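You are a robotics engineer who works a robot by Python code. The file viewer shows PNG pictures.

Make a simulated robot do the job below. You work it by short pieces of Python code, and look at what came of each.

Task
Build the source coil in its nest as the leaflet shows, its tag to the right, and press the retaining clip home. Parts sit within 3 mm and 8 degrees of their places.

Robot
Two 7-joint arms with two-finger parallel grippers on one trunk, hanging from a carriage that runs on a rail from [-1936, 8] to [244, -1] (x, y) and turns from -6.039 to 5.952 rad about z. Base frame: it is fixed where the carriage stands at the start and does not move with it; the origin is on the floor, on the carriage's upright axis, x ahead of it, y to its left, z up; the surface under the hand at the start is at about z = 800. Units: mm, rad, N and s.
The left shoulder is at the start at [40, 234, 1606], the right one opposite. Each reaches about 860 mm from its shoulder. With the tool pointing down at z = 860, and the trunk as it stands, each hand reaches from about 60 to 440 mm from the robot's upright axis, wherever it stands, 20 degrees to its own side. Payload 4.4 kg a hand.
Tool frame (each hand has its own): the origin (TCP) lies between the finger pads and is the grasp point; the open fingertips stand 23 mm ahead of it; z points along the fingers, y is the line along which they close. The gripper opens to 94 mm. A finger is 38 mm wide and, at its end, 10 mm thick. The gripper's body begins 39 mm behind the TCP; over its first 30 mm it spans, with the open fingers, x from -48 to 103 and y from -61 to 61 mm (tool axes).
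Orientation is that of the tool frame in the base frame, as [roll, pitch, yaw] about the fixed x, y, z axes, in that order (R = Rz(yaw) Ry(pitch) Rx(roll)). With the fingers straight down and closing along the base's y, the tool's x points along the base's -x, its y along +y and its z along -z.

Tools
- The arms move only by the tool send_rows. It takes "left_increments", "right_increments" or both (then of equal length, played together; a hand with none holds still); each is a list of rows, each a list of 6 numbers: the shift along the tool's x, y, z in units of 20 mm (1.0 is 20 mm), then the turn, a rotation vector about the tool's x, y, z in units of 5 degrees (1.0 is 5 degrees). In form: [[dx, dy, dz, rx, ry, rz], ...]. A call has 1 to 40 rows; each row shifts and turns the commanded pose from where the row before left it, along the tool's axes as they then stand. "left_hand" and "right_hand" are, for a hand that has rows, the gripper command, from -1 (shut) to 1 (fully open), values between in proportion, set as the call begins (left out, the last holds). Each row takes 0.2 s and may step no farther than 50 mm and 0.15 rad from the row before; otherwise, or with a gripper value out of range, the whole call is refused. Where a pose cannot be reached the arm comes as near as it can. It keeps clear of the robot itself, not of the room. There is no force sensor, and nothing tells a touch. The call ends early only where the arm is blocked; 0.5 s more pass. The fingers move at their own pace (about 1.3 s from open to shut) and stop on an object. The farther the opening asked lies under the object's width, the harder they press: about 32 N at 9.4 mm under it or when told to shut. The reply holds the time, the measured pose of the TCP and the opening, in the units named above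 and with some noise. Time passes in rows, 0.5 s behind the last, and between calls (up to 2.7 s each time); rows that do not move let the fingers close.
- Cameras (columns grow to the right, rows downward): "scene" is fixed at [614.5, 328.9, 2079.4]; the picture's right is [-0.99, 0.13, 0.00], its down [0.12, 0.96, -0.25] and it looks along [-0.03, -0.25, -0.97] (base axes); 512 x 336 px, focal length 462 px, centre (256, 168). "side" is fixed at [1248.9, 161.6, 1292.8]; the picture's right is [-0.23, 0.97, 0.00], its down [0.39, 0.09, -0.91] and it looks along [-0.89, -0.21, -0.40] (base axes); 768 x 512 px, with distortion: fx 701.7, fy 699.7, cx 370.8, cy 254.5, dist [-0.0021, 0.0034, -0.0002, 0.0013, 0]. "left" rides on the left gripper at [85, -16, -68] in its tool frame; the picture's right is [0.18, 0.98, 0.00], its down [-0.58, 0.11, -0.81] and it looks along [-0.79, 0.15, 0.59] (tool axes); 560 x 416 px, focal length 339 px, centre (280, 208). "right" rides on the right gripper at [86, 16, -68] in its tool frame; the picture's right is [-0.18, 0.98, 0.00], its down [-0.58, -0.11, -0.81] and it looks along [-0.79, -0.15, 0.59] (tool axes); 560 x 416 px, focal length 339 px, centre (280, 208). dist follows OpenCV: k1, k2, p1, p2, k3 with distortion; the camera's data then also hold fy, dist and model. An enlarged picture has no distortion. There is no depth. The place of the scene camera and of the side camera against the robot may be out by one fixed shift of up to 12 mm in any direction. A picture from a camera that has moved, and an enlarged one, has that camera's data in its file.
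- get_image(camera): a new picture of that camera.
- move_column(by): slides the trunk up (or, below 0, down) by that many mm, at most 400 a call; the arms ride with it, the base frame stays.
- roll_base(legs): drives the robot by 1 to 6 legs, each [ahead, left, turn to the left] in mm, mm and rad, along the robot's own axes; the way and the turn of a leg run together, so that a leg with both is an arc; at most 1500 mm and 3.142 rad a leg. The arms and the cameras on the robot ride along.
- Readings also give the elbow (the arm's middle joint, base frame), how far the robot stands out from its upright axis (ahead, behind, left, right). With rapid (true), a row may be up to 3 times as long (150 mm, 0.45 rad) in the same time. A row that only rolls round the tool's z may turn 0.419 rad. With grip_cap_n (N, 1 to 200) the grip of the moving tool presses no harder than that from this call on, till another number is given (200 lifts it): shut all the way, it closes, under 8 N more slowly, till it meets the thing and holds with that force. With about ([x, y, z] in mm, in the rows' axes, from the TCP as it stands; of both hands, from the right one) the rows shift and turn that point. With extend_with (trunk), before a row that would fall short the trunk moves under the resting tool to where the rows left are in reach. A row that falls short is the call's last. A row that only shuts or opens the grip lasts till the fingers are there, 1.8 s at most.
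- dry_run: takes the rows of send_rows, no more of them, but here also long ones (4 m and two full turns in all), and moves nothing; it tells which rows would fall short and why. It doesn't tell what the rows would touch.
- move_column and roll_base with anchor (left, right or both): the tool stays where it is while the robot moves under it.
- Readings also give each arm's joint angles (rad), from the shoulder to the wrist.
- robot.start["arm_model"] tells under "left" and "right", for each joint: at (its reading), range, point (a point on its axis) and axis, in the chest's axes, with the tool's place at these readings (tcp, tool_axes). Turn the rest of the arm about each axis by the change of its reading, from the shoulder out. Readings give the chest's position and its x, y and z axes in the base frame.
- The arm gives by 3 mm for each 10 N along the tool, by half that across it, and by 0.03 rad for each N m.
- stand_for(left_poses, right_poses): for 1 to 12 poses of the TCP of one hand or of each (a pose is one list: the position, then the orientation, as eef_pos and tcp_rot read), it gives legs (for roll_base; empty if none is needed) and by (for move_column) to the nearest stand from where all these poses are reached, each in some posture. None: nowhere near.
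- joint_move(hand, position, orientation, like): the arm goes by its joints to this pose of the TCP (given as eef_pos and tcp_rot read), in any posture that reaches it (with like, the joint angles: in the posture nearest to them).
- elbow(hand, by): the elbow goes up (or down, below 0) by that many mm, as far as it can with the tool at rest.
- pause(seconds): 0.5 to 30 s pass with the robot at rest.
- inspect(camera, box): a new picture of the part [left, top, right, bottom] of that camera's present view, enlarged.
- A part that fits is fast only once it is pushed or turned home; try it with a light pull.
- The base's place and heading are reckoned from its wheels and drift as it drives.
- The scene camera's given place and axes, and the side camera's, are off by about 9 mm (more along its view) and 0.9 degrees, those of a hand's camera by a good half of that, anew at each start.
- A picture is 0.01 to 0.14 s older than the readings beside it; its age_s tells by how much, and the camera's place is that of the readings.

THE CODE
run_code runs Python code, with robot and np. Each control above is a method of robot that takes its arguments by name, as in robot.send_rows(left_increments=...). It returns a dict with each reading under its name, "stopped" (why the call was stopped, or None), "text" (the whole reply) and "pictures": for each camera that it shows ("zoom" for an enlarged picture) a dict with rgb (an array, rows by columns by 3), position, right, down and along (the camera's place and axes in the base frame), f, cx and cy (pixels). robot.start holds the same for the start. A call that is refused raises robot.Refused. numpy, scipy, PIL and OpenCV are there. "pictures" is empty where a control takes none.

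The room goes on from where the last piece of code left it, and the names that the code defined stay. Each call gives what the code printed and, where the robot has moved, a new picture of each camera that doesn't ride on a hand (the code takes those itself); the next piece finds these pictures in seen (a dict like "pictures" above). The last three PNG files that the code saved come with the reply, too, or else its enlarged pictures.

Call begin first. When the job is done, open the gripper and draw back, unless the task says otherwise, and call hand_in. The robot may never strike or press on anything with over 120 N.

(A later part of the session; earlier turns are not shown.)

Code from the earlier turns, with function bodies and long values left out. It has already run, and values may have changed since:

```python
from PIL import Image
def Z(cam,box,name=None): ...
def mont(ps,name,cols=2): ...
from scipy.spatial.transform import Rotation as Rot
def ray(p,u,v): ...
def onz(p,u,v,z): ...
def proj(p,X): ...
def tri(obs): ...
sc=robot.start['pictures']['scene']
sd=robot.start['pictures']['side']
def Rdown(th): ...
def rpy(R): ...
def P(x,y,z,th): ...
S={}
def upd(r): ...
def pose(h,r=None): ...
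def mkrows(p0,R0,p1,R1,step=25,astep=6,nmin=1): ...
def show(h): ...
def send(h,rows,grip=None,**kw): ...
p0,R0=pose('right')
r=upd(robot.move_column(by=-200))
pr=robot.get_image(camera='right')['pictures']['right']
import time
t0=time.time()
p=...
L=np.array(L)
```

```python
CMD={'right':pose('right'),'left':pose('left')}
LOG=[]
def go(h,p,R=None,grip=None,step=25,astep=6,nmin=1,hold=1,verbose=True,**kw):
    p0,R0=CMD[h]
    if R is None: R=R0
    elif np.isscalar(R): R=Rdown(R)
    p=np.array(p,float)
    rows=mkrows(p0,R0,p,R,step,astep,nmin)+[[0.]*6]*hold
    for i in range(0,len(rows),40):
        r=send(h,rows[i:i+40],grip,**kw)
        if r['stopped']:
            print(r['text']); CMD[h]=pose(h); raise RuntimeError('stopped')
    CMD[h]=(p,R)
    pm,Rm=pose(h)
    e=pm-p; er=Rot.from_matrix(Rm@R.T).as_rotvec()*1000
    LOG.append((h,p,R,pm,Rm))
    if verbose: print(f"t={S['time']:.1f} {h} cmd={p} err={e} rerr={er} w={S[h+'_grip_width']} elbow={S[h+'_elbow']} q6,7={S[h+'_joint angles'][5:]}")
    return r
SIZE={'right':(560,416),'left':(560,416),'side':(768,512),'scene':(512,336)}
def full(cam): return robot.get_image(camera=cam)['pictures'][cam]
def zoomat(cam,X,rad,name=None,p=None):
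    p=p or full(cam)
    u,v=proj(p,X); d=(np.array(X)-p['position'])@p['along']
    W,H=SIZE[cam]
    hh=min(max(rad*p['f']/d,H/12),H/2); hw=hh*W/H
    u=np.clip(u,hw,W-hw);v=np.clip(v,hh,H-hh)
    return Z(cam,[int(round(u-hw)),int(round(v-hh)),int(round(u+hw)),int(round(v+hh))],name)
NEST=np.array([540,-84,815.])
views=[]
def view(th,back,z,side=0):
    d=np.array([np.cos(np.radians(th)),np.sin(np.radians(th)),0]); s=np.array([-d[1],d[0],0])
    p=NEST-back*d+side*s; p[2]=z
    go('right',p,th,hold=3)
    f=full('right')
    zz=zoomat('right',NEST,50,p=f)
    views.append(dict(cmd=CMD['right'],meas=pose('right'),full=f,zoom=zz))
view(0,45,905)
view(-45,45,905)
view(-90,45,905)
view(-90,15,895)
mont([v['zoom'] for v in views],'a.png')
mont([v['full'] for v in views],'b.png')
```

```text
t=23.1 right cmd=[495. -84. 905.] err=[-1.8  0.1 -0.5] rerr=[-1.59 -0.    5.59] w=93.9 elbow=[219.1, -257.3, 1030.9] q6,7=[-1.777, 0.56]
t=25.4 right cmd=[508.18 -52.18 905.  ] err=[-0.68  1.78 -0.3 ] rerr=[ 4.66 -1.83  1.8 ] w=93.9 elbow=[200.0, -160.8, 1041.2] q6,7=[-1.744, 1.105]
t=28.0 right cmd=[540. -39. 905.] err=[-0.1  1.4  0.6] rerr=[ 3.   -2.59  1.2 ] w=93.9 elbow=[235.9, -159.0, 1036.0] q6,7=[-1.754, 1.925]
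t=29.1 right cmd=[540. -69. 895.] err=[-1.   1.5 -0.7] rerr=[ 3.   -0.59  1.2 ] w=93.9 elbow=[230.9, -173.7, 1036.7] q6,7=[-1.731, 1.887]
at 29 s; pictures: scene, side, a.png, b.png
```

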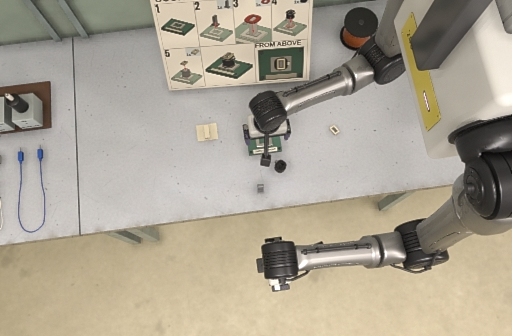

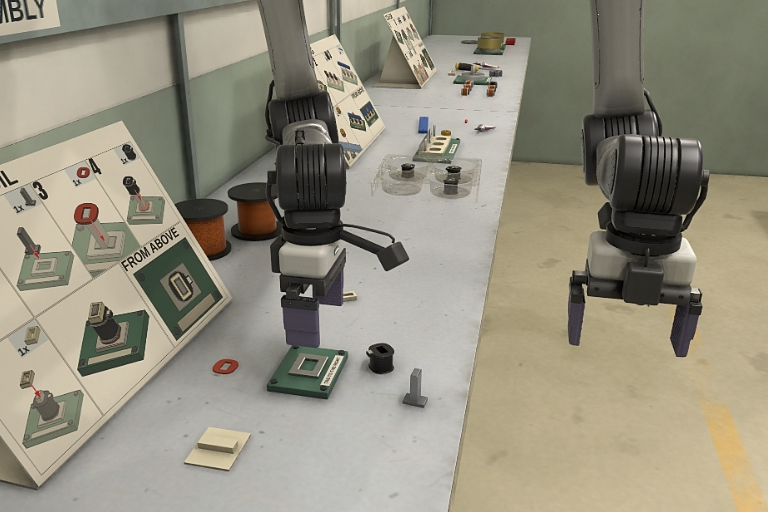

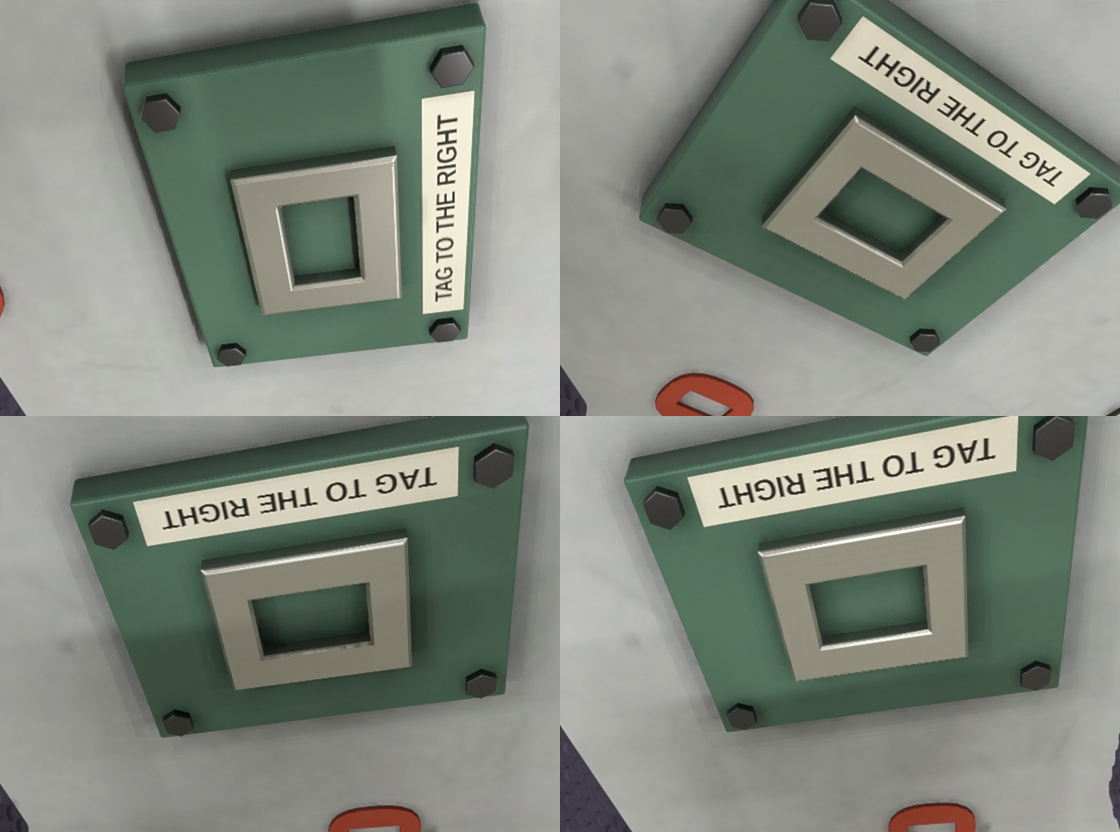

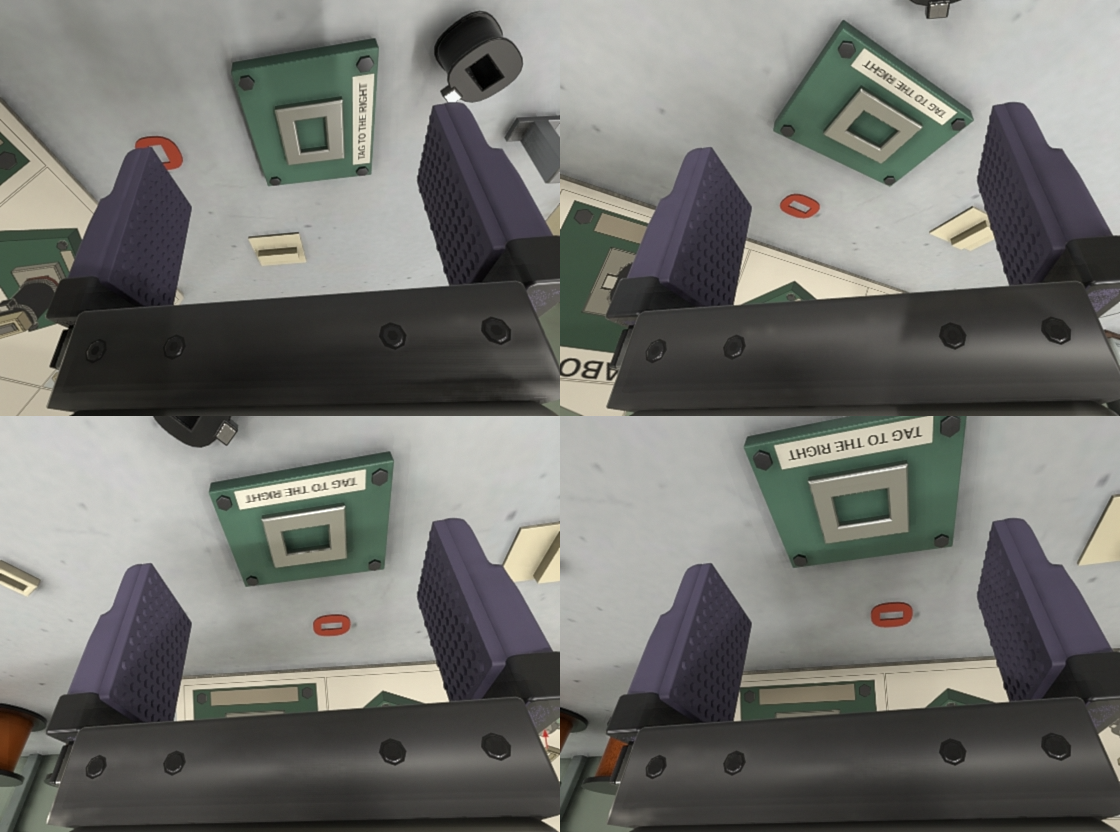

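```python
view(-60,75,895,10)
view(-20,80,930,-10)
view(0,30,885,0)
view(30,50,900,5)
view(60,45,895,0)
view(90,45,895,0)
mont([v['zoom'] for v in views[4:]],'a.png',3)
```

```text
t=30.8 right cmd=[511.16 -14.05 895.  ] err=[-1.16  0.25  0.3 ] rerr=[-0.8  -4.61  1.61] w=93.9 elbow=[235.1, -190.1, 1032.4] q6,7=[-1.738, 1.606]
t=32.9 right cmd=[461.4  -66.04 930.  ] err=[-1.6   0.94  0.6 ] rerr=[ 3.3  -4.38  3.48] w=93.9 elbow=[229.4, -288.4, 1034.5] q6,7=[-1.843, 1.131]
t=35.1 right cmd=[510. -84. 885.] err=[-2.2  2.2  0.8] rerr=[0.59 0.   5.59] w=93.9 elbow=[282.8, -317.9, 1042.5] q6,7=[-1.677, 0.827]
t=36.8 right cmd=[ 494.2  -104.67  900.  ] err=[-2.9   1.17  1.7 ] rerr=[ 1.13 -5.12  2.99] w=93.9 elbow=[300.7, -368.1, 1059.1] q6,7=[-1.663, 0.452]
t=38.5 right cmd=[ 517.5  -122.97  895.  ] err=[-2.3   0.97  2.1 ] rerr=[ 0.94 -2.38  2.39] w=93.9 elbow=[341.1, -397.8, 1084.1] q6,7=[-1.574, -0.002]
t=40.2 right cmd=[ 540. -129.  895.] err=[-0.7  1.1  0.5] rerr=[ 3.   -3.59  1.79] w=93.9 elbow=[376.5, -404.8, 1106.0] q6,7=[-1.499, -0.468]
at 40 s; pictures: scene, side, a.png
```

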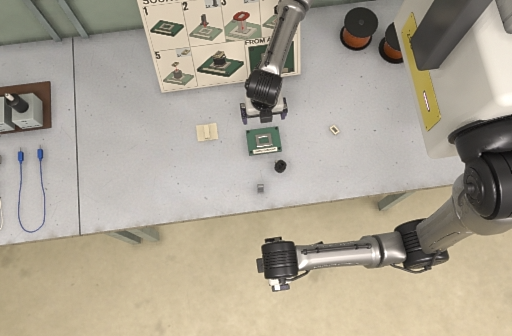

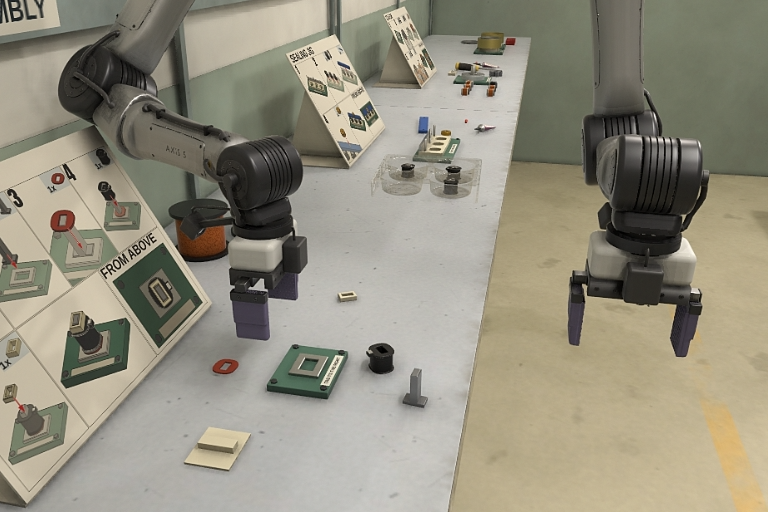

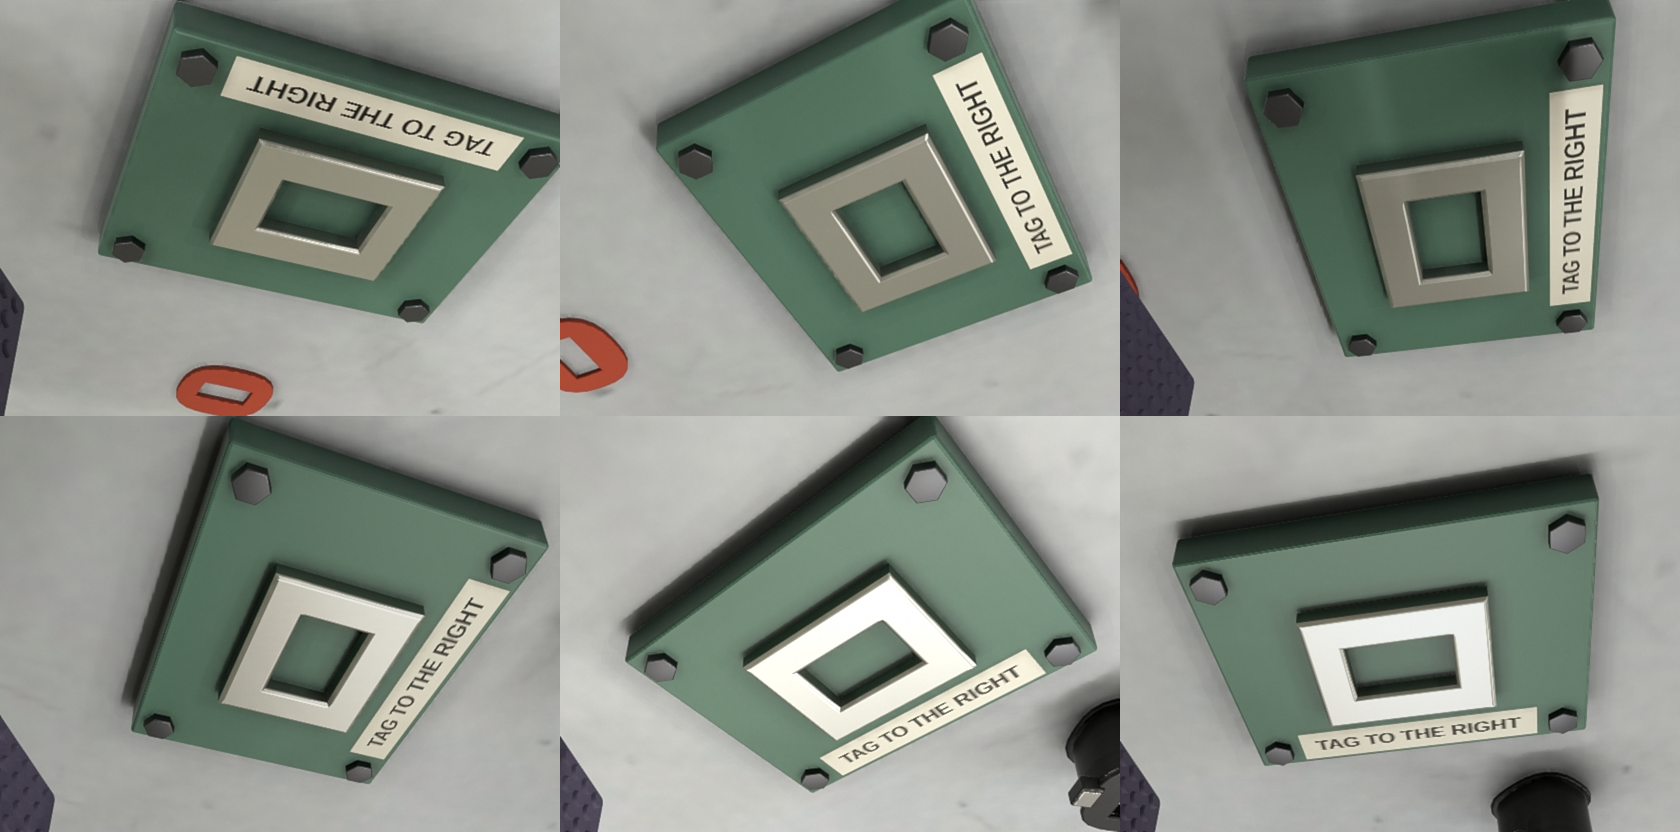

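```python
Z('side',[0,40,300,240],'a.png')
r=upd(robot.elbow(hand='right',by=-25)); print(r['stopped']); show('right')
r=upd(robot.elbow(hand='right',by=-40)); print(r['stopped']); show('right')
```

```text
None
t=41.1 right p=[ 538.  -127.7  895. ] th=89.99 zaxis=[    2.     3. -1000.] w=93.9 elbow=[349.9, -396.2, 1088.7] q=[0.309, 0.508, -1.009, 1.833, 0.529, -1.562, -0.567]
None
t=42.2 right p=[ 539.  -127.9  895.2] th=89.99 zaxis=[    2.     3. -1000.] w=93.9 elbow=[290.6, -341.0, 1050.0] q=[0.098, 0.337, -0.688, 1.833, 0.323, -1.682, -0.834]
at 42 s; pictures: scene, side, a.png
```

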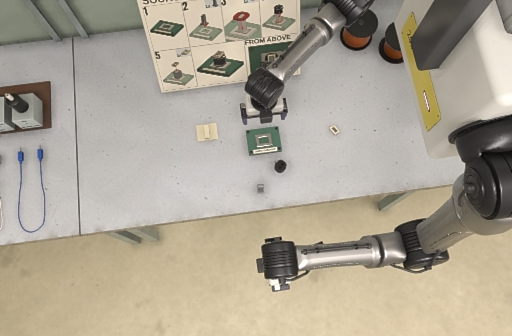

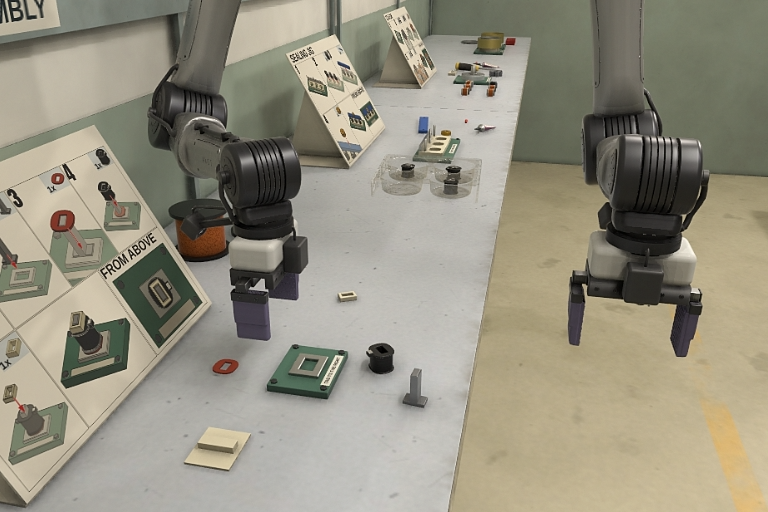

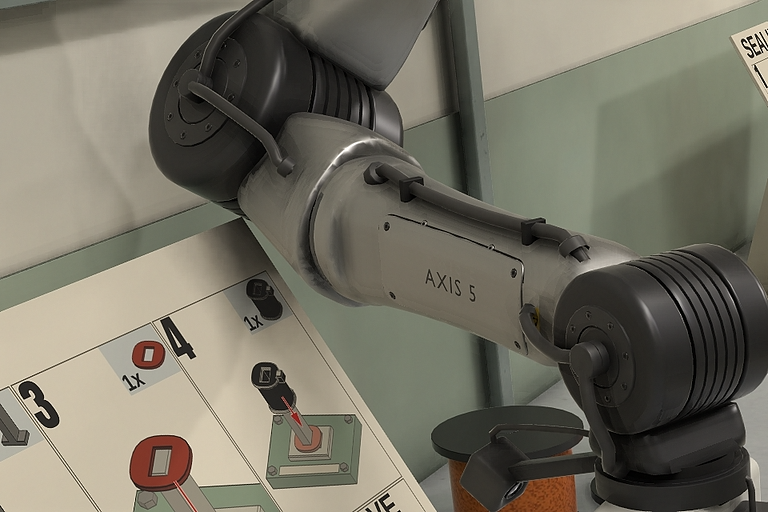

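```python
r=upd(robot.elbow(hand='right',by=-18)); print(r['stopped']); show('right')
print('BR side',onz(sd,232,301,800),onz(sd,212,305,800))
print('BL side',onz(sd,38,488,800),onz(sd,26,507,800))
print('BR scene',onz(sc,310,80,800),onz(sc,300,74,800))
print('BL scene',onz(sc,167.5,90,800),onz(sc,162,92,800))
Z('scene',[140,0,330,120],'a.png');
```

```text
None
t=43.2 right p=[ 538.7 -127.8  895.3] th=90.10 zaxis=[    2.     3. -1000.] w=93.9 elbow=[257.9, -295.2, 1036.0] q=[-0.002, 0.195, -0.506, 1.836, 0.175, -1.733, -1.023]
BR side [ 381.45 -260.1   800.  ] [ 400.37 -283.92  800.  ]
BL side [ 797.85 -284.28  800.  ] [ 822.93 -278.66  800.  ]
BR scene [ 375.28 -251.76  800.  ] [ 402.16 -275.12  800.  ]
BL scene [ 803.72 -274.35  800.  ] [ 820.56 -270.01  800.  ]
at 43 s; pictures: scene, side, a.png
```

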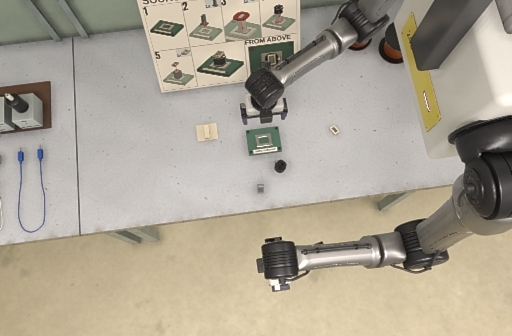

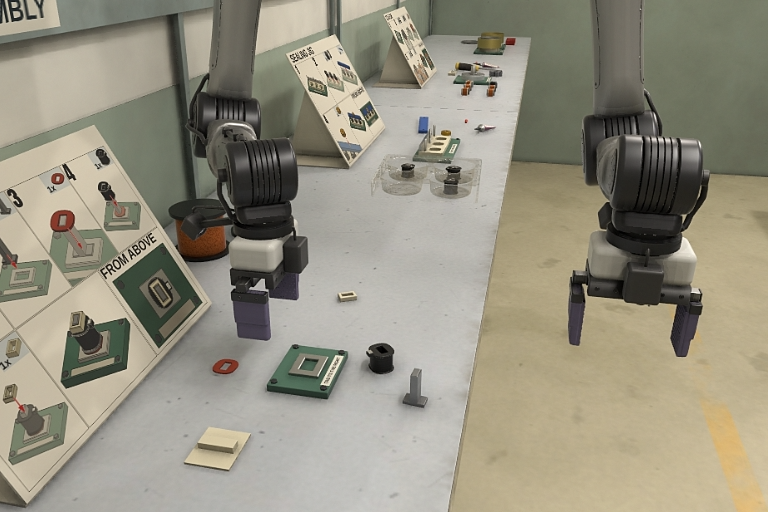

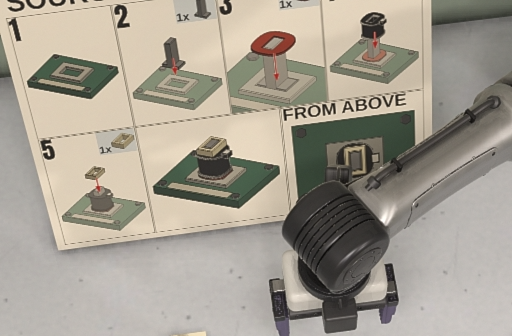

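```python
import cv2
from scipy.ndimage import map_coordinates,gaussian_filter
from scipy.optimize import least_squares
def edgepts(g,a,b,w=5,n=25,sign=0,trim=0.1):
    a=np.array(a,float);b=np.array(b,float);t=(b-a)/np.linalg.norm(b-a);nn=np.array([-t[1],t[0]])
    ss=np.arange(-w,w+.01,.25);out=[]
    for f in np.linspace(trim,1-trim,n):
        c=a+(b-a)*f
        q=c[None]+ss[:,None]*nn
        if q.min()<1 or q[:,0].max()>g.shape[1]-2 or q[:,1].max()>g.shape[0]-2: continue
        v=map_coordinates(g,[q[:,1]-.5,q[:,0]-.5],order=1)
        d=np.gradient(gaussian_filter(v,3))
        d=np.abs(d) if sign==0 else d*sign
        i=np.argmax(d)
        if 0<i<len(ss)-1:
            den=d[i-1]-2*d[i]+d[i+1]
            o=0.5*(d[i-1]-d[i+1])/den if den!=0 else 0
            out.append(c+(ss[i]+o*.25)*nn)
    return np.array(out)
def fitline(P):
    vx,vy,x,y=cv2.fitLine(P.astype(np.float32),cv2.DIST_HUBER,0,.01,.01).ravel()
    return np.array([vy,-vx,vx*y-vy*x],float)
def isect(l,m):
    x=np.cross(l,m);return x[:2]/x[2]
def gray(p): return p['rgb'].astype(float).mean(2)
# rough 3D of features from two hand-clicked views
c0=[(422,99),(474,91),(464,310),(423,313),(161,112),(452,66),(444,329),(232,354)]
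c2=[(147,545-416),(133,502-416),(458,447-416),(458,496-416),(177,723-416),(108,529-416),(493,466-416),(481,683-416)]
F0=np.array([tri([(views[0]['zoom'],*a),(views[2]['zoom'],*b)])[0] for a,b in zip(c0,c2)])
print(F0)
print([tri([(views[0]['zoom'],*a),(views[2]['zoom'],*b)])[1][0].round(2) for a,b in zip(c0,c2)])
def detect(p,uv):
    rgb=p['rgb'].astype(float);g=gray(p);H,W=g.shape
    out=np.full((8,2),np.nan)
    # label
    m=((rgb[...,0]>150)&(rgb[...,0]-rgb[...,2]>12)).astype(np.uint8)
    m=cv2.morphologyEx(m,cv2.MORPH_OPEN,np.ones((3,3),np.uint8))
    cs,_=cv2.findContours(m,cv2.RETR_EXTERNAL,cv2.CHAIN_APPROX_NONE)
    cen=uv[:4].mean(0)
    cs=[c for c in cs if cv2.contourArea(c)>1500]
    c=min(cs,key=lambda c:np.linalg.norm(c[:,0].mean(0)-cen))
    sh=c[:,0].mean(0)-cen
    q=cv2.approxPolyDP(cv2.convexHull(c),5,True)[:,0].astype(float)+.5
    q=np.array([q[np.argmin(np.linalg.norm(q-(u+sh),axis=1))] for u in uv[:4]])
    ls=[]
    for i in range(4):
        P=edgepts(rgb[...,0],q[i],q[(i+1)%4],w=4)
        ls.append(fitline(P) if len(P)>6 else None)
    for i in range(4):
        if ls[i-1] is not None and ls[i] is not None: out[i]=isect(ls[i-1],ls[i])
    sh=np.nanmean(out[:4]-uv[:4],0)
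    gs=cv2.GaussianBlur(rgb,(0,0),1)
    gr=(gs[...,1]-(gs[...,0]+gs[...,2])/2)/(gs.mean(2)+25)
    m=((gr<0.085)&(gs.mean(2)<135)).astype(np.uint8)
    m=cv2.morphologyEx(m,cv2.MORPH_CLOSE,np.ones((3,3),np.uint8))
    m=cv2.morphologyEx(m,cv2.MORPH_OPEN,cv2.getStructuringElement(cv2.MORPH_ELLIPSE,(9,9)))
    n,lab,st,ce=cv2.connectedComponentsWithStats(m)
    for i in range(4,8):
        d=np.linalg.norm(ce-(uv[i]+sh),axis=1);d[0]=1e9;k=np.argmin(d)
        x,y,w,h,a=st[k]
        if d[k]<25 and x>0 and y>0 and x+w<W and y+h<H and a<2500: out[i]=ce[k]+.5
    return out,m
ims=[]
for v in views:
    v['uv'],m=detect(v['zoom'],proj(v['zoom'],F0))
    im=v['zoom']['rgb'].copy()
    cs,_=cv2.findContours(m,cv2.RETR_EXTERNAL,cv2.CHAIN_APPROX_NONE);cv2.drawContours(im,cs,-1,(255,255,0),1)
    for u in v['uv']:
        if not np.isnan(u[0]): cv2.drawMarker(im,(int(u[0]),int(u[1])),(255,0,0),cv2.MARKER_CROSS,9,1)
    ims.append(im)
mont(ims,'a.png',3)
```

```text
[[ 514.74  -51.96  819.68]
 [ 514.7   -41.57  819.86]
 [ 579.41  -41.46  820.61]
 [ 579.6   -52.18  819.91]
 [ 507.83 -105.68  819.9 ]
 [ 507.93  -46.21  820.45]
 [ 586.15  -46.59  820.6 ]
 [ 586.32 -105.51  820.23]]
[np.float64(1.91), np.float64(1.98), np.float64(1.83), np.float64(1.98), np.float64(1.75), np.float64(1.99), np.float64(1.86), np.float64(1.62)]
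at 43 s; pictures: a.png
```

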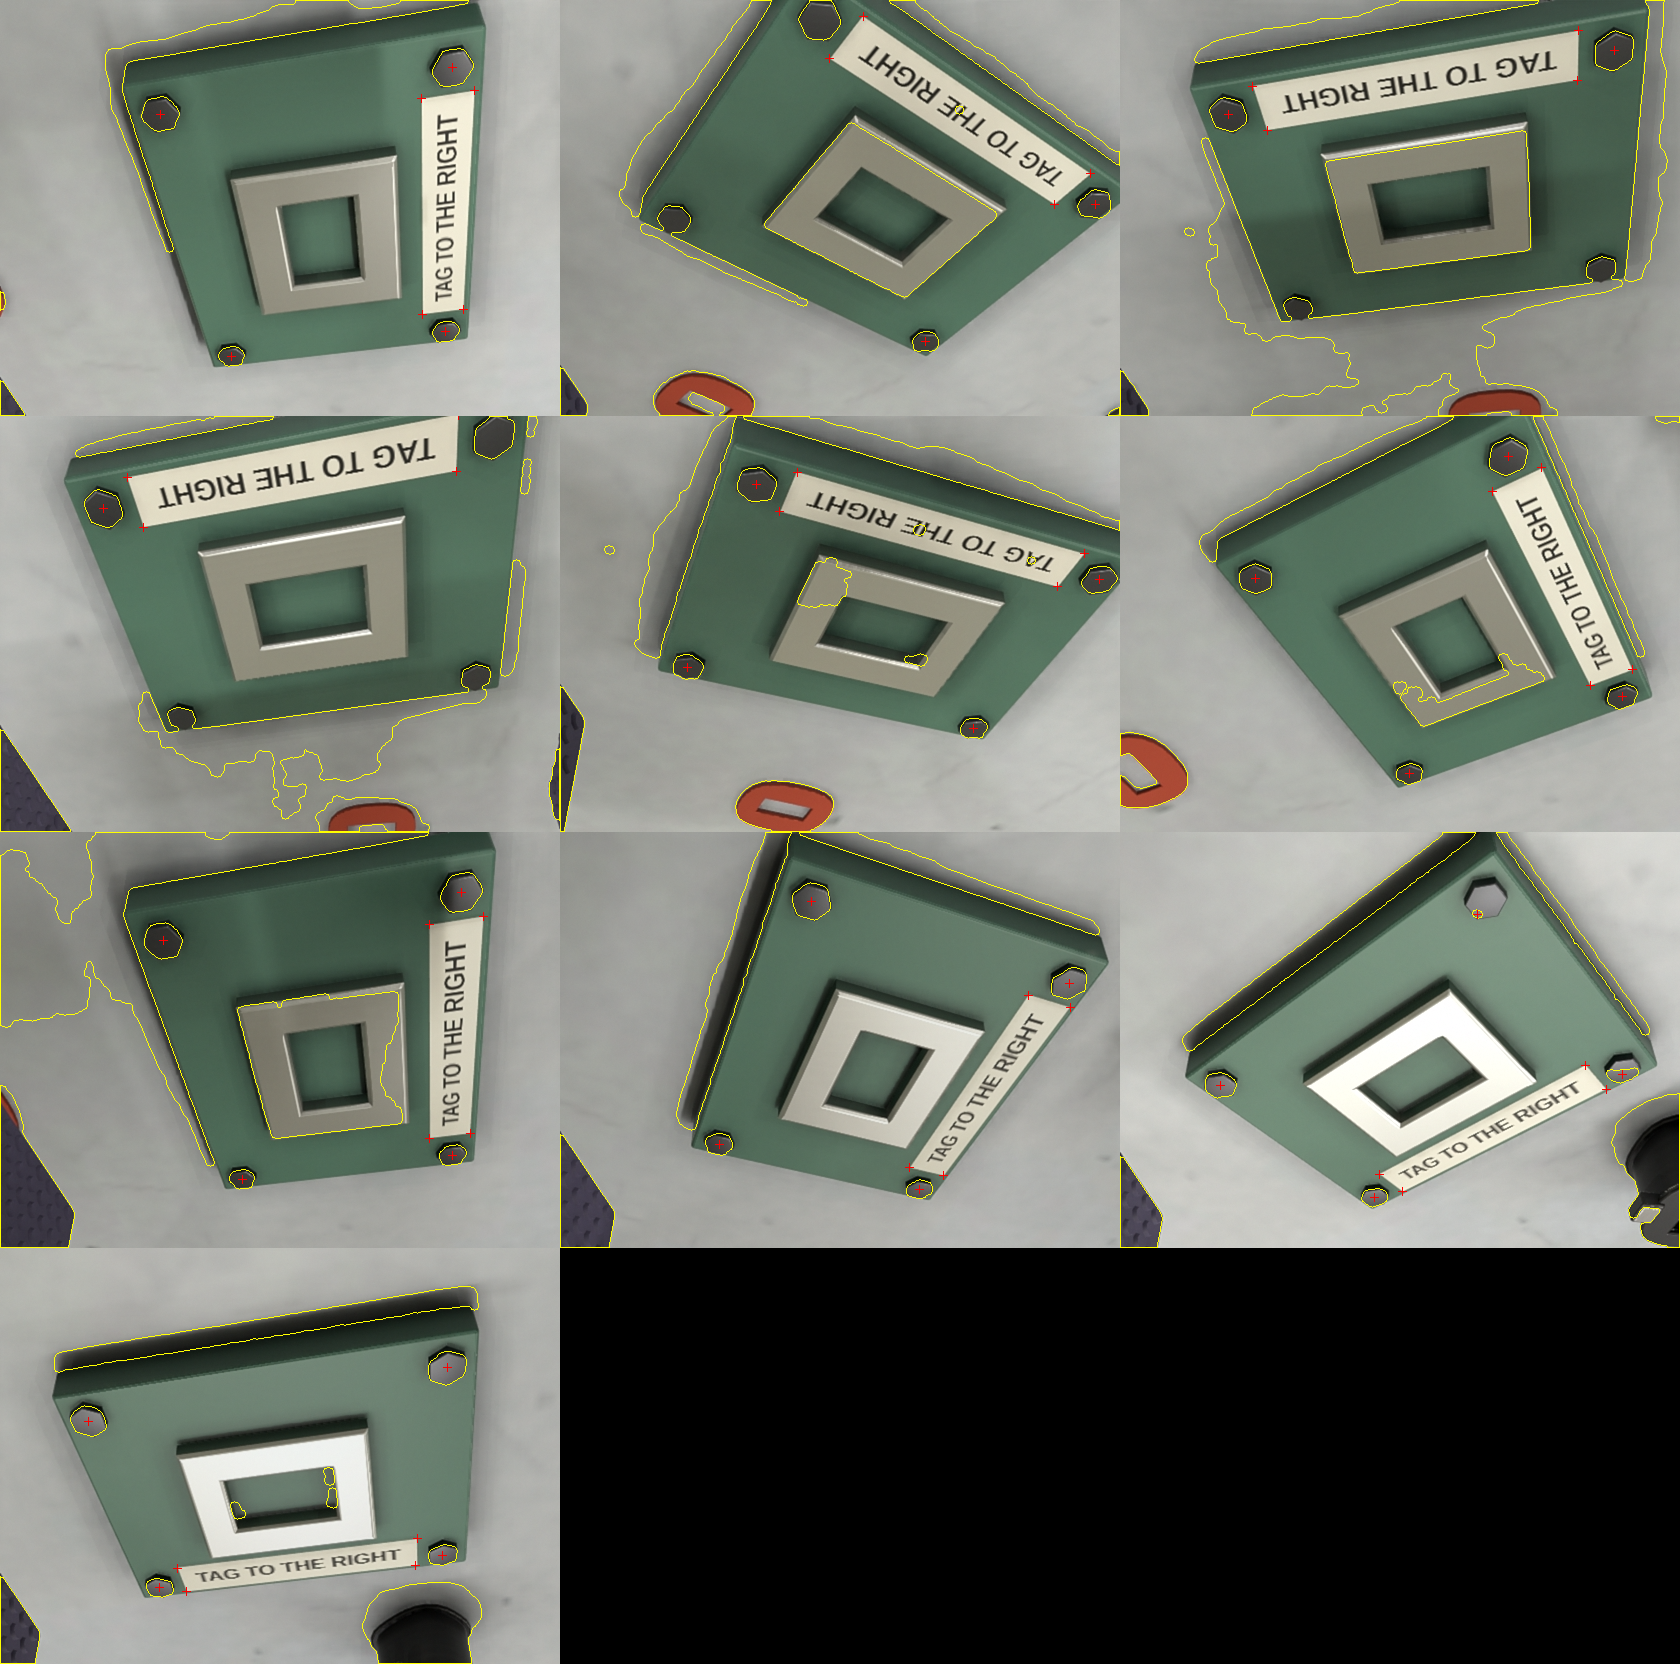

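```python
views[8]['uv'][4]=np.nan; views[8]['uv'][5]=np.nan
def camR(p): 
    M=np.array([p['right'],p['down'],p['along']]).T
    U,_,Vt=np.linalg.svd(M);return U@Vt
# nominal mount from readings
ts=np.array([v['meas'][1].T@(v['full']['position']-v['meas'][0]) for v in views])
Rs=Rot.from_matrix([v['meas'][1].T@camR(v['full']) for v in views])
tN=ts.mean(0);RN=Rs.mean().as_matrix()
print(tN,ts.std(0),RN.round(4),(Rs*Rs.mean().inv()).as_rotvec().std(0)*1000)
def toolfromcam(p,tN=tN,RN=RN):
    R=camR(p)@RN.T; return p['position']-R@tN,R
def fuse(meas,p,tN=tN,RN=RN):
    t2,R2=toolfromcam(p,tN,RN)
    return (meas[0]+t2)/2,Rot.from_matrix([meas[1],R2]).mean().as_matrix()
for v in views:
    v['tool']=fuse(v['meas'],v['full'])
    print(v['tool'][0]-v['cmd'][0],Rot.from_matrix(v['tool'][1]@v['cmd'][1].T).as_rotvec()*1000,'|',v['meas'][0]-toolfromcam(v['full'])[0])
def mkcam(p,t,R):
    q=dict(p);q['position']=t;q['right'],q['down'],q['along']=R.T;return q
def nestpts(n,d):
    L,v0,v1,a,b,dz=d
    Q=np.array([[-L,v0,0],[-L,v1,0],[L,v1,0],[L,v0,0],[-a,-b,dz],[-a,b,dz],[a,b,dz],[a,-b,dz]])
    return Q@Rot.from_euler('z',n[3]).as_matrix().T+n[:3]
def res(x,ret=False):
    tm=tN+x[:3];Rm=RN@Rot.from_rotvec(x[3:6]/1000).as_matrix()
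    n=x[6:10];d=x[10:16];F=nestpts(n,d);out=[x[:3]/4,x[3:6]/8];im=[]
    for i,v in enumerate(views):
        e=x[16+6*i:22+6*i]
        t=v['tool'][0]+e[:3];R=Rot.from_rotvec(e[3:]/1000).as_matrix()@v['tool'][1]
        c=mkcam(v['zoom'],t+R@tm,R@Rm)
        r=(proj(c,F)-v['uv']);im.append(r)
        r=r/np.array([.3]*4+[.6]*4)[:,None]
        out+=[np.nan_to_num(r).ravel(),e[:3]/.45,e[3:]/1.5]
    if ret: return np.array(im)
    return np.concatenate(out)
x0=np.r_[np.zeros(6),547,-76,819,0,32.5,24,34.5,39,29.5,1,np.zeros(6*len(views))]
sol=least_squares(res,x0,loss='soft_l1',f_scale=2)
x=sol.x;sg=np.sqrt(np.diag(np.linalg.inv(sol.jac.T@sol.jac)))
print('mount',x[:6],sg[:6]);print('nest',x[6:10],np.degrees(x[9]),sg[6:10]);print('dims',x[10:16],sg[10:16])
print(np.sqrt(np.nanmean(res(x,True)**2,axis=(0,2))))
print(x[16:].reshape(-1,6))
```

```text
[ 85.04  16.01 -68.62] [0.75 0.7  1.11] [[-0.18 -0.58 -0.79]
 [ 0.98 -0.11 -0.15]
 [ 0.   -0.81  0.59]] [0.74 1.42 1.17]
[-1.42 -0.23  0.27] [-1.31 -0.34  5.31] | [-0.77  0.65 -1.55]
[-1.35  1.57 -0.8 ] [ 3.65 -2.14  1.5 ] | [1.33 0.41 0.99]
[0.17 2.13 0.92] [ 3.16 -2.7   1.49] | [-0.53 -1.46 -0.65]
[-1.06  0.82 -0.21] [ 3.28 -0.29  2.29] | [ 0.12  1.35 -0.97]
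[-1.18  0.32  0.27] [-0.08 -4.25  1.7 ] | [ 0.03 -0.14  0.06]
[-1.25  1.54  1.3 ] [ 3.35 -4.74  3.1 ] | [-0.71 -1.21 -1.41]
[-2.33  2.42  0.78] [ 0.15 -1.07  4.34] | [ 0.26 -0.43  0.04]
[-2.73  1.44  0.68] [ 1.57 -4.51  3.01] | [-0.33 -0.54  2.05]
[-2.05  0.82  1.51] [ 0.98 -2.82  2.8 ] | [-0.5   0.3   1.17]
[-0.65  0.9   0.37] [ 1.64 -3.29  2.11] | [-0.11  0.4   0.25]
mount [ 6.56 -3.05 -0.06 -4.96 -0.7   1.64] [1.21 0.85 4.   1.02 4.77 3.55]
nest [543.96 -77.48 814.77  -0.  ] -0.28629477975434453 [0.22 0.22 4.17 0.01]
dims [33.64 24.52 35.5  40.57 30.68  1.33] [0.28 0.21 0.3  0.34 0.26 0.05]
[0.27 0.46 0.17 0.17 0.27 0.31 0.25 0.16]
[[ 0.3   0.34 -0.02 -0.28 -0.06  0.03]
 [ 0.22 -0.18  0.1  -0.34 -0.32 -1.21]
 [-0.36 -0.31  0.02 -0.35  0.32 -0.09]
 [ 0.15  1.3  -0.12  0.56 -0.37 -0.41]
 [-0.18  0.15 -0.01  0.15 -0.26  1.88]
 [ 0.03  0.01  0.02  0.52  0.18 -1.23]
 [ 0.22 -0.83 -0.19 -0.68  0.07 -0.19]
 [-0.19  0.07  0.23  0.08 -0.25  0.3 ]
 [ 0.34  0.17 -0.39 -0.26 -0.44  0.59]
 [-0.62 -0.43  0.34  0.08  0.79  0.43]]
at 43 s; pictures: none, as the robot has not moved
```

```python
def tuck(lim=-290):
    e=S['right_elbow']
    if e[1]<lim:
        r=upd(robot.elbow(hand='right',by=-min(40,max(5,e[2]-(S['chest position'][2]-376)))))
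        print('  tuck',e,'->',S['right_elbow'],r['stopped'])
def mv(p,R=None,seg=70,aseg=25,hold=2,**kw):
    p0,R0=CMD['right']
    if R is None: R=R0
    elif np.isscalar(R): R=Rdown(R)
    p=np.array(p,float)
    rv=Rot.from_matrix(R0.T@R).as_rotvec()
    n=int(max(1,np.ceil(np.linalg.norm(p-p0)/seg),np.ceil(np.degrees(np.linalg.norm(rv))/aseg)))
    for i in range(1,n+1):
        tuck()
        go('right',p0+(p-p0)*i/n,R0@Rot.from_rotvec(rv*i/n).as_matrix(),hold=hold if i==n else 0,verbose=(i==n),**kw)
NEST=np.array([544,-77.5,815.])
def view2(p,R):
    mv(p,R,hold=3)
    f=full('right'); zz=zoomat('right',NEST,52,p=f)
    views.append(dict(cmd=CMD['right'],meas=pose('right'),full=f,zoom=zz))
mv([530,-90,920],60)
view2([490,-60,920],0)
view2([470,-10,930],0)
view2([500,50,940],-60)
view2([620,0,930],-90)
view2([480,-10,920],-90)
mont([v['zoom'] for v in views[10:]],'a.png',3)
```

```text
tuck [257.9, -295.2, 1036.0] -> [242.2, -261.5, 1033.5] None
t=46.3 right cmd=[530. -90. 920.] err=[-3.4  3.1  2.6] rerr=[ 5.49 -2.5  -3.6 ] w=93.9 elbow=[219.1, -193.3, 1033.9] q6,7=[-1.819, -0.724]
t=50.6 right cmd=[490. -60. 920.] err=[-3.7  1.1  0.2] rerr=[-1.6 -5.  -1.6] w=93.9 elbow=[177.9, -160.8, 1041.7] q6,7=[-1.787, 0.295]
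t=51.8 right cmd=[470. -10. 930.] err=[-2.3  0.1  0.1] rerr=[-1.59 -5.    0.59] w=93.9 elbow=[182.2, -160.3, 1036.9] q6,7=[-1.826, 0.473]
t=55.8 right cmd=[500.  50. 940.] err=[-1.9  1.   0. ] rerr=[-1.67 -5.11 -0.39] w=93.9 elbow=[252.7, -155.4, 1037.0] q6,7=[-1.861, 1.74]
t=58.1 right cmd=[620.   0. 930.] err=[-2.6  2.2  0.1] rerr=[-1.99 -5.59  2.21] w=93.9 elbow=[336.2, -158.4, 1053.3] q6,7=[-1.787, 2.086]
t=61.0 right cmd=[480. -10. 920.] err=[-1.8  1.6  0.9] rerr=[-1.99 -5.6   5.21] w=93.9 elbow=[210.9, -191.7, 1032.7] q6,7=[-1.815, 2.161]
at 61 s; pictures: scene, side, a.png
```

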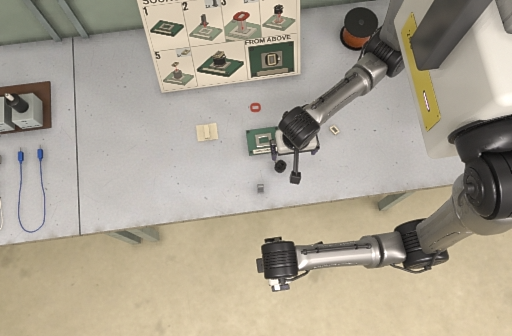

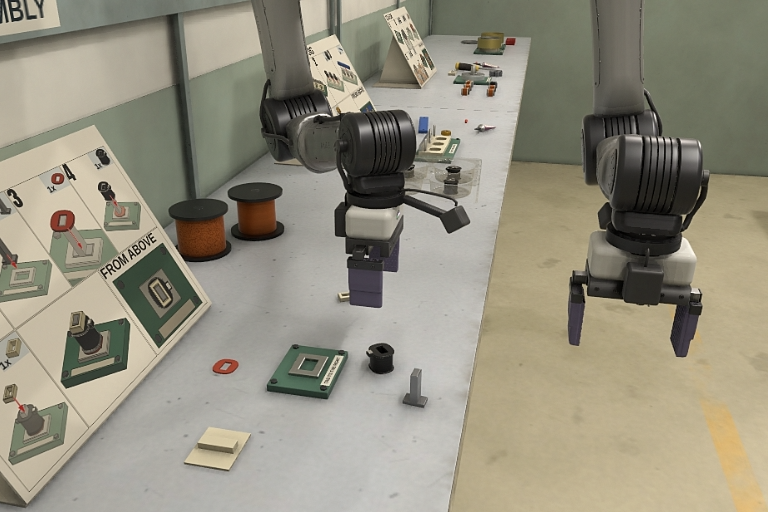

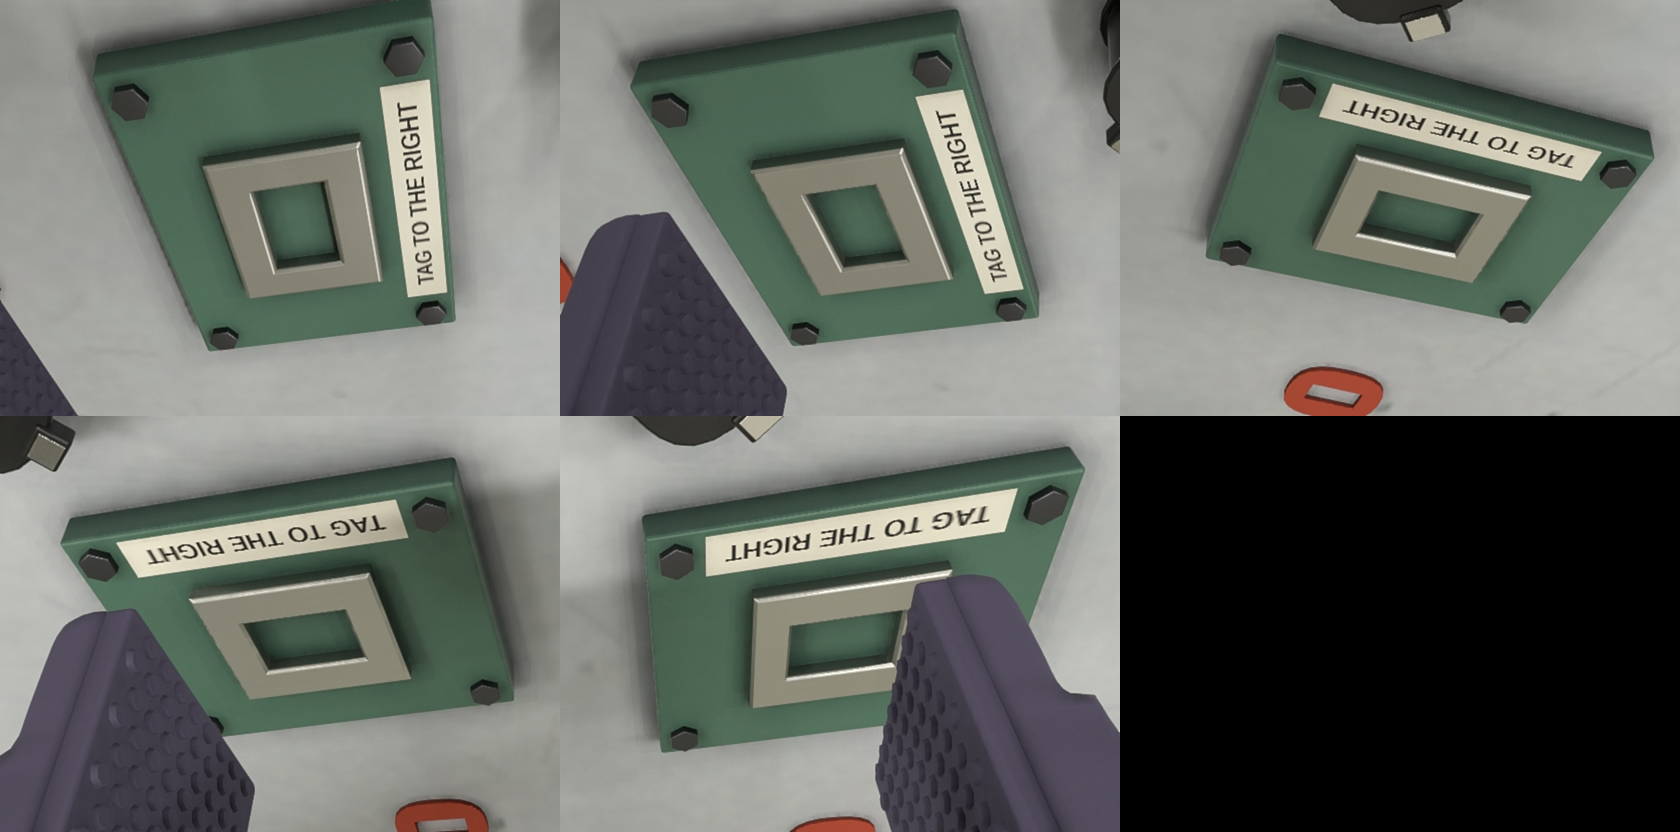

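```python
def tilt(th,ax,deg): return Rdown(th)@Rot.from_euler(ax,deg,degrees=True).as_matrix()
def lookpose(R,X,dist,uv=(300,110)):
    d=RN@np.array([(uv[0]-280)/339,(uv[1]-208)/339,1]);d/=np.linalg.norm(d)
    return X-R@(d*dist)-R@tN
for R,dist in [(tilt(-90,'y',20),210),(tilt(-90,'y',-20),230),(tilt(-90,'x',18),220),(tilt(-90,'x',-18),220)]:
    p=lookpose(R,NEST,dist);print(p,R[:,2])
    print(robot.dry_run(right_increments=mkrows(*CMD['right'],p,R))['text'])
```

```text
[539.96 -70.48 921.25] [-0.    0.34 -0.94]
every row is in reach
[541.1   13.04 902.57] [ 0.   -0.34 -0.94]
every row is in reach
[573.25 -28.47 916.27] [-0.31 -0.   -0.95]
every row is in reach
[508.14 -28.47 914.12] [ 0.31  0.   -0.95]
every row is in reach
at 61 s; pictures: scene, side
```

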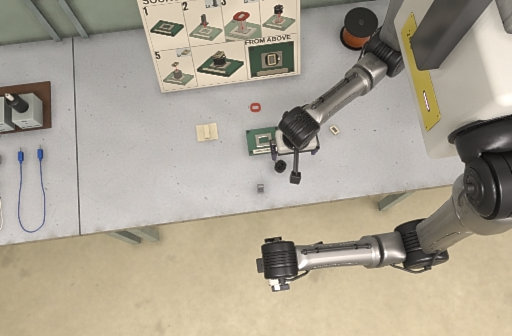

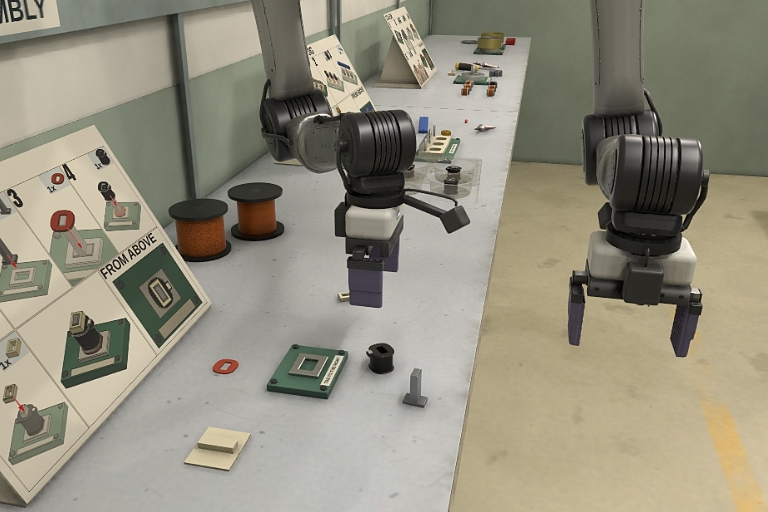

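```python
for R,dist in [(tilt(-90,'x',-18),220),(tilt(-90,'y',20),210),(tilt(-90,'y',-20),240),(tilt(-90,'x',15),220)]:
    view2(lookpose(R,NEST,dist),R)
mv([540,-20,920],-90)
F1=nestpts(x[6:10],x[10:16])
tM=tN+x[:3];RM=RN@Rot.from_rotvec(x[3:6]/1000).as_matrix()
ims=[]
for v in views[10:]:
    v['tool']=fuse(v['meas'],v['full'])
    t,R=v['tool']
    pr=proj(mkcam(v['zoom'],t+R@tM,R@RM),F1)
    v['uv'],m=detect(v['zoom'],pr)
    im=v['zoom']['rgb'].copy()
    cs,_=cv2.findContours(m,cv2.RETR_EXTERNAL,cv2.CHAIN_APPROX_NONE);cv2.drawContours(im,cs,-1,(255,255,0),1)
    for u in v['uv']:
        if not np.isnan(u[0]): cv2.drawMarker(im,(int(u[0]),int(u[1])),(255,0,0),cv2.MARKER_CROSS,9,1)
    ims.append(im)
mont(ims,'a.png',3)
x0=np.r_[x,np.zeros(6*(len(views)-10))]
sol=least_squares(res,x0,loss='soft_l1',f_scale=2)
x=sol.x;sg=np.sqrt(np.diag(np.linalg.inv(sol.jac.T@sol.jac)))
print('mount',x[:6],sg[:6]);print('nest',x[6:10],np.degrees(x[9]),sg[6:10]);print('dims',x[10:16],sg[10:16])
print(np.sqrt(np.nanmean(res(x,True)**2,axis=(0,2))),np.sqrt(np.nanmean(res(x,True)**2,axis=(1,2))))
print(x[16:].reshape(-1,6))
```

```text
t=62.5 right cmd=[508.14 -28.47 914.12] err=[-1.74  3.17 -1.62] rerr=[2.99 3.58 6.21] w=93.9 elbow=[201.3, -226.3, 1029.0] q6,7=[-1.532, 2.211]
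t=64.8 right cmd=[539.96 -70.48 921.25] err=[-2.66  2.78 -0.05] rerr=[ 1.96 -6.18  5.94] w=93.9 elbow=[236.5, -250.6, 1031.4] q6,7=[-1.651, 2.018]
t=67.6 right cmd=[541.67  21.47 907.92] err=[-2.77  2.43 -0.02] rerr=[-2.93 -3.38  5.44] w=93.9 elbow=[310.2, -157.2, 1047.6] q6,7=[-1.948, 2.299]
t=69.3 right cmd=[567.91 -28.47 917.66] err=[-3.11  1.97  1.84] rerr=[ 0.01 -4.21  3.2 ] w=93.9 elbow=[318.4, -178.3, 1044.7] q6,7=[-1.986, 2.096]
t=70.7 right cmd=[540. -20. 920.] err=[-2.7  1.4  0.6] rerr=[1.   1.59 3.2 ] w=93.9 elbow=[268.9, -195.7, 1034.4] q6,7=[-1.817, 2.15]
mount [ 7.65 -2.64  3.21 -4.02 -2.19  2.38] [0.49 0.43 0.98 0.76 2.16 1.66]
nest [543.94 -77.39 809.88  -0.01] -0.36638580986120867 [0.16 0.16 0.81 0.  ]
dims [33.93 24.76 35.84 40.92 30.96  1.3 ] [0.1  0.08 0.11 0.13 0.1  0.04]
[0.24 2.12 0.53 0.22 0.29 0.4  0.26 0.41] [0.15 0.2  0.18 0.18 0.33 0.26 0.18 0.22 0.26 0.54 0.17 0.24 0.15 0.76 0.15 0.11 0.17 3.33 0.26]
[[ 0.21  0.33 -0.03 -0.14 -0.19  0.24]
 [ 0.12 -0.16  0.05 -0.39 -0.25 -1.31]
 [-0.48 -0.3  -0.1  -0.39  0.46 -0.03]
 [-0.01  1.07 -0.35  0.47 -0.21 -0.32]
 [-0.3   0.44 -0.17  0.2  -0.3   1.79]
 [-0.33  0.06  0.17  0.57 -0.03 -1.09]
 [ 0.23 -0.85 -0.36 -0.58  0.02  0.03]
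 [-0.33  0.08  0.18  0.38 -0.34  0.61]
 [ 0.31  0.22 -0.51 -0.03 -0.46  0.72]
 [-0.65 -0.41  0.21  0.5   0.88  0.6 ]
 [ 0.55 -0.43 -0.08 -0.98  0.45 -0.36]
 [ 0.32  0.22 -0.17 -0.57  0.34 -0.11]
 [-0.13 -0.1   0.11 -0.07 -0.07  0.3 ]
 [-0.19  0.04  0.58  0.6   1.86 -0.84]
 [ 0.33  0.17 -0.09  0.59 -1.12 -0.08]
 [ 0.15 -0.32  0.47 -0.59 -0.99 -0.6 ]
 [-0.11 -0.2   0.23 -0.5   0.08 -0.15]
 [-0.17 -0.41  0.18 -0.13 -1.74 -0.42]
 [ 0.45  0.85 -0.28  1.24  0.62  1.16]]
at 71 s; pictures: scene, side, a.png
```

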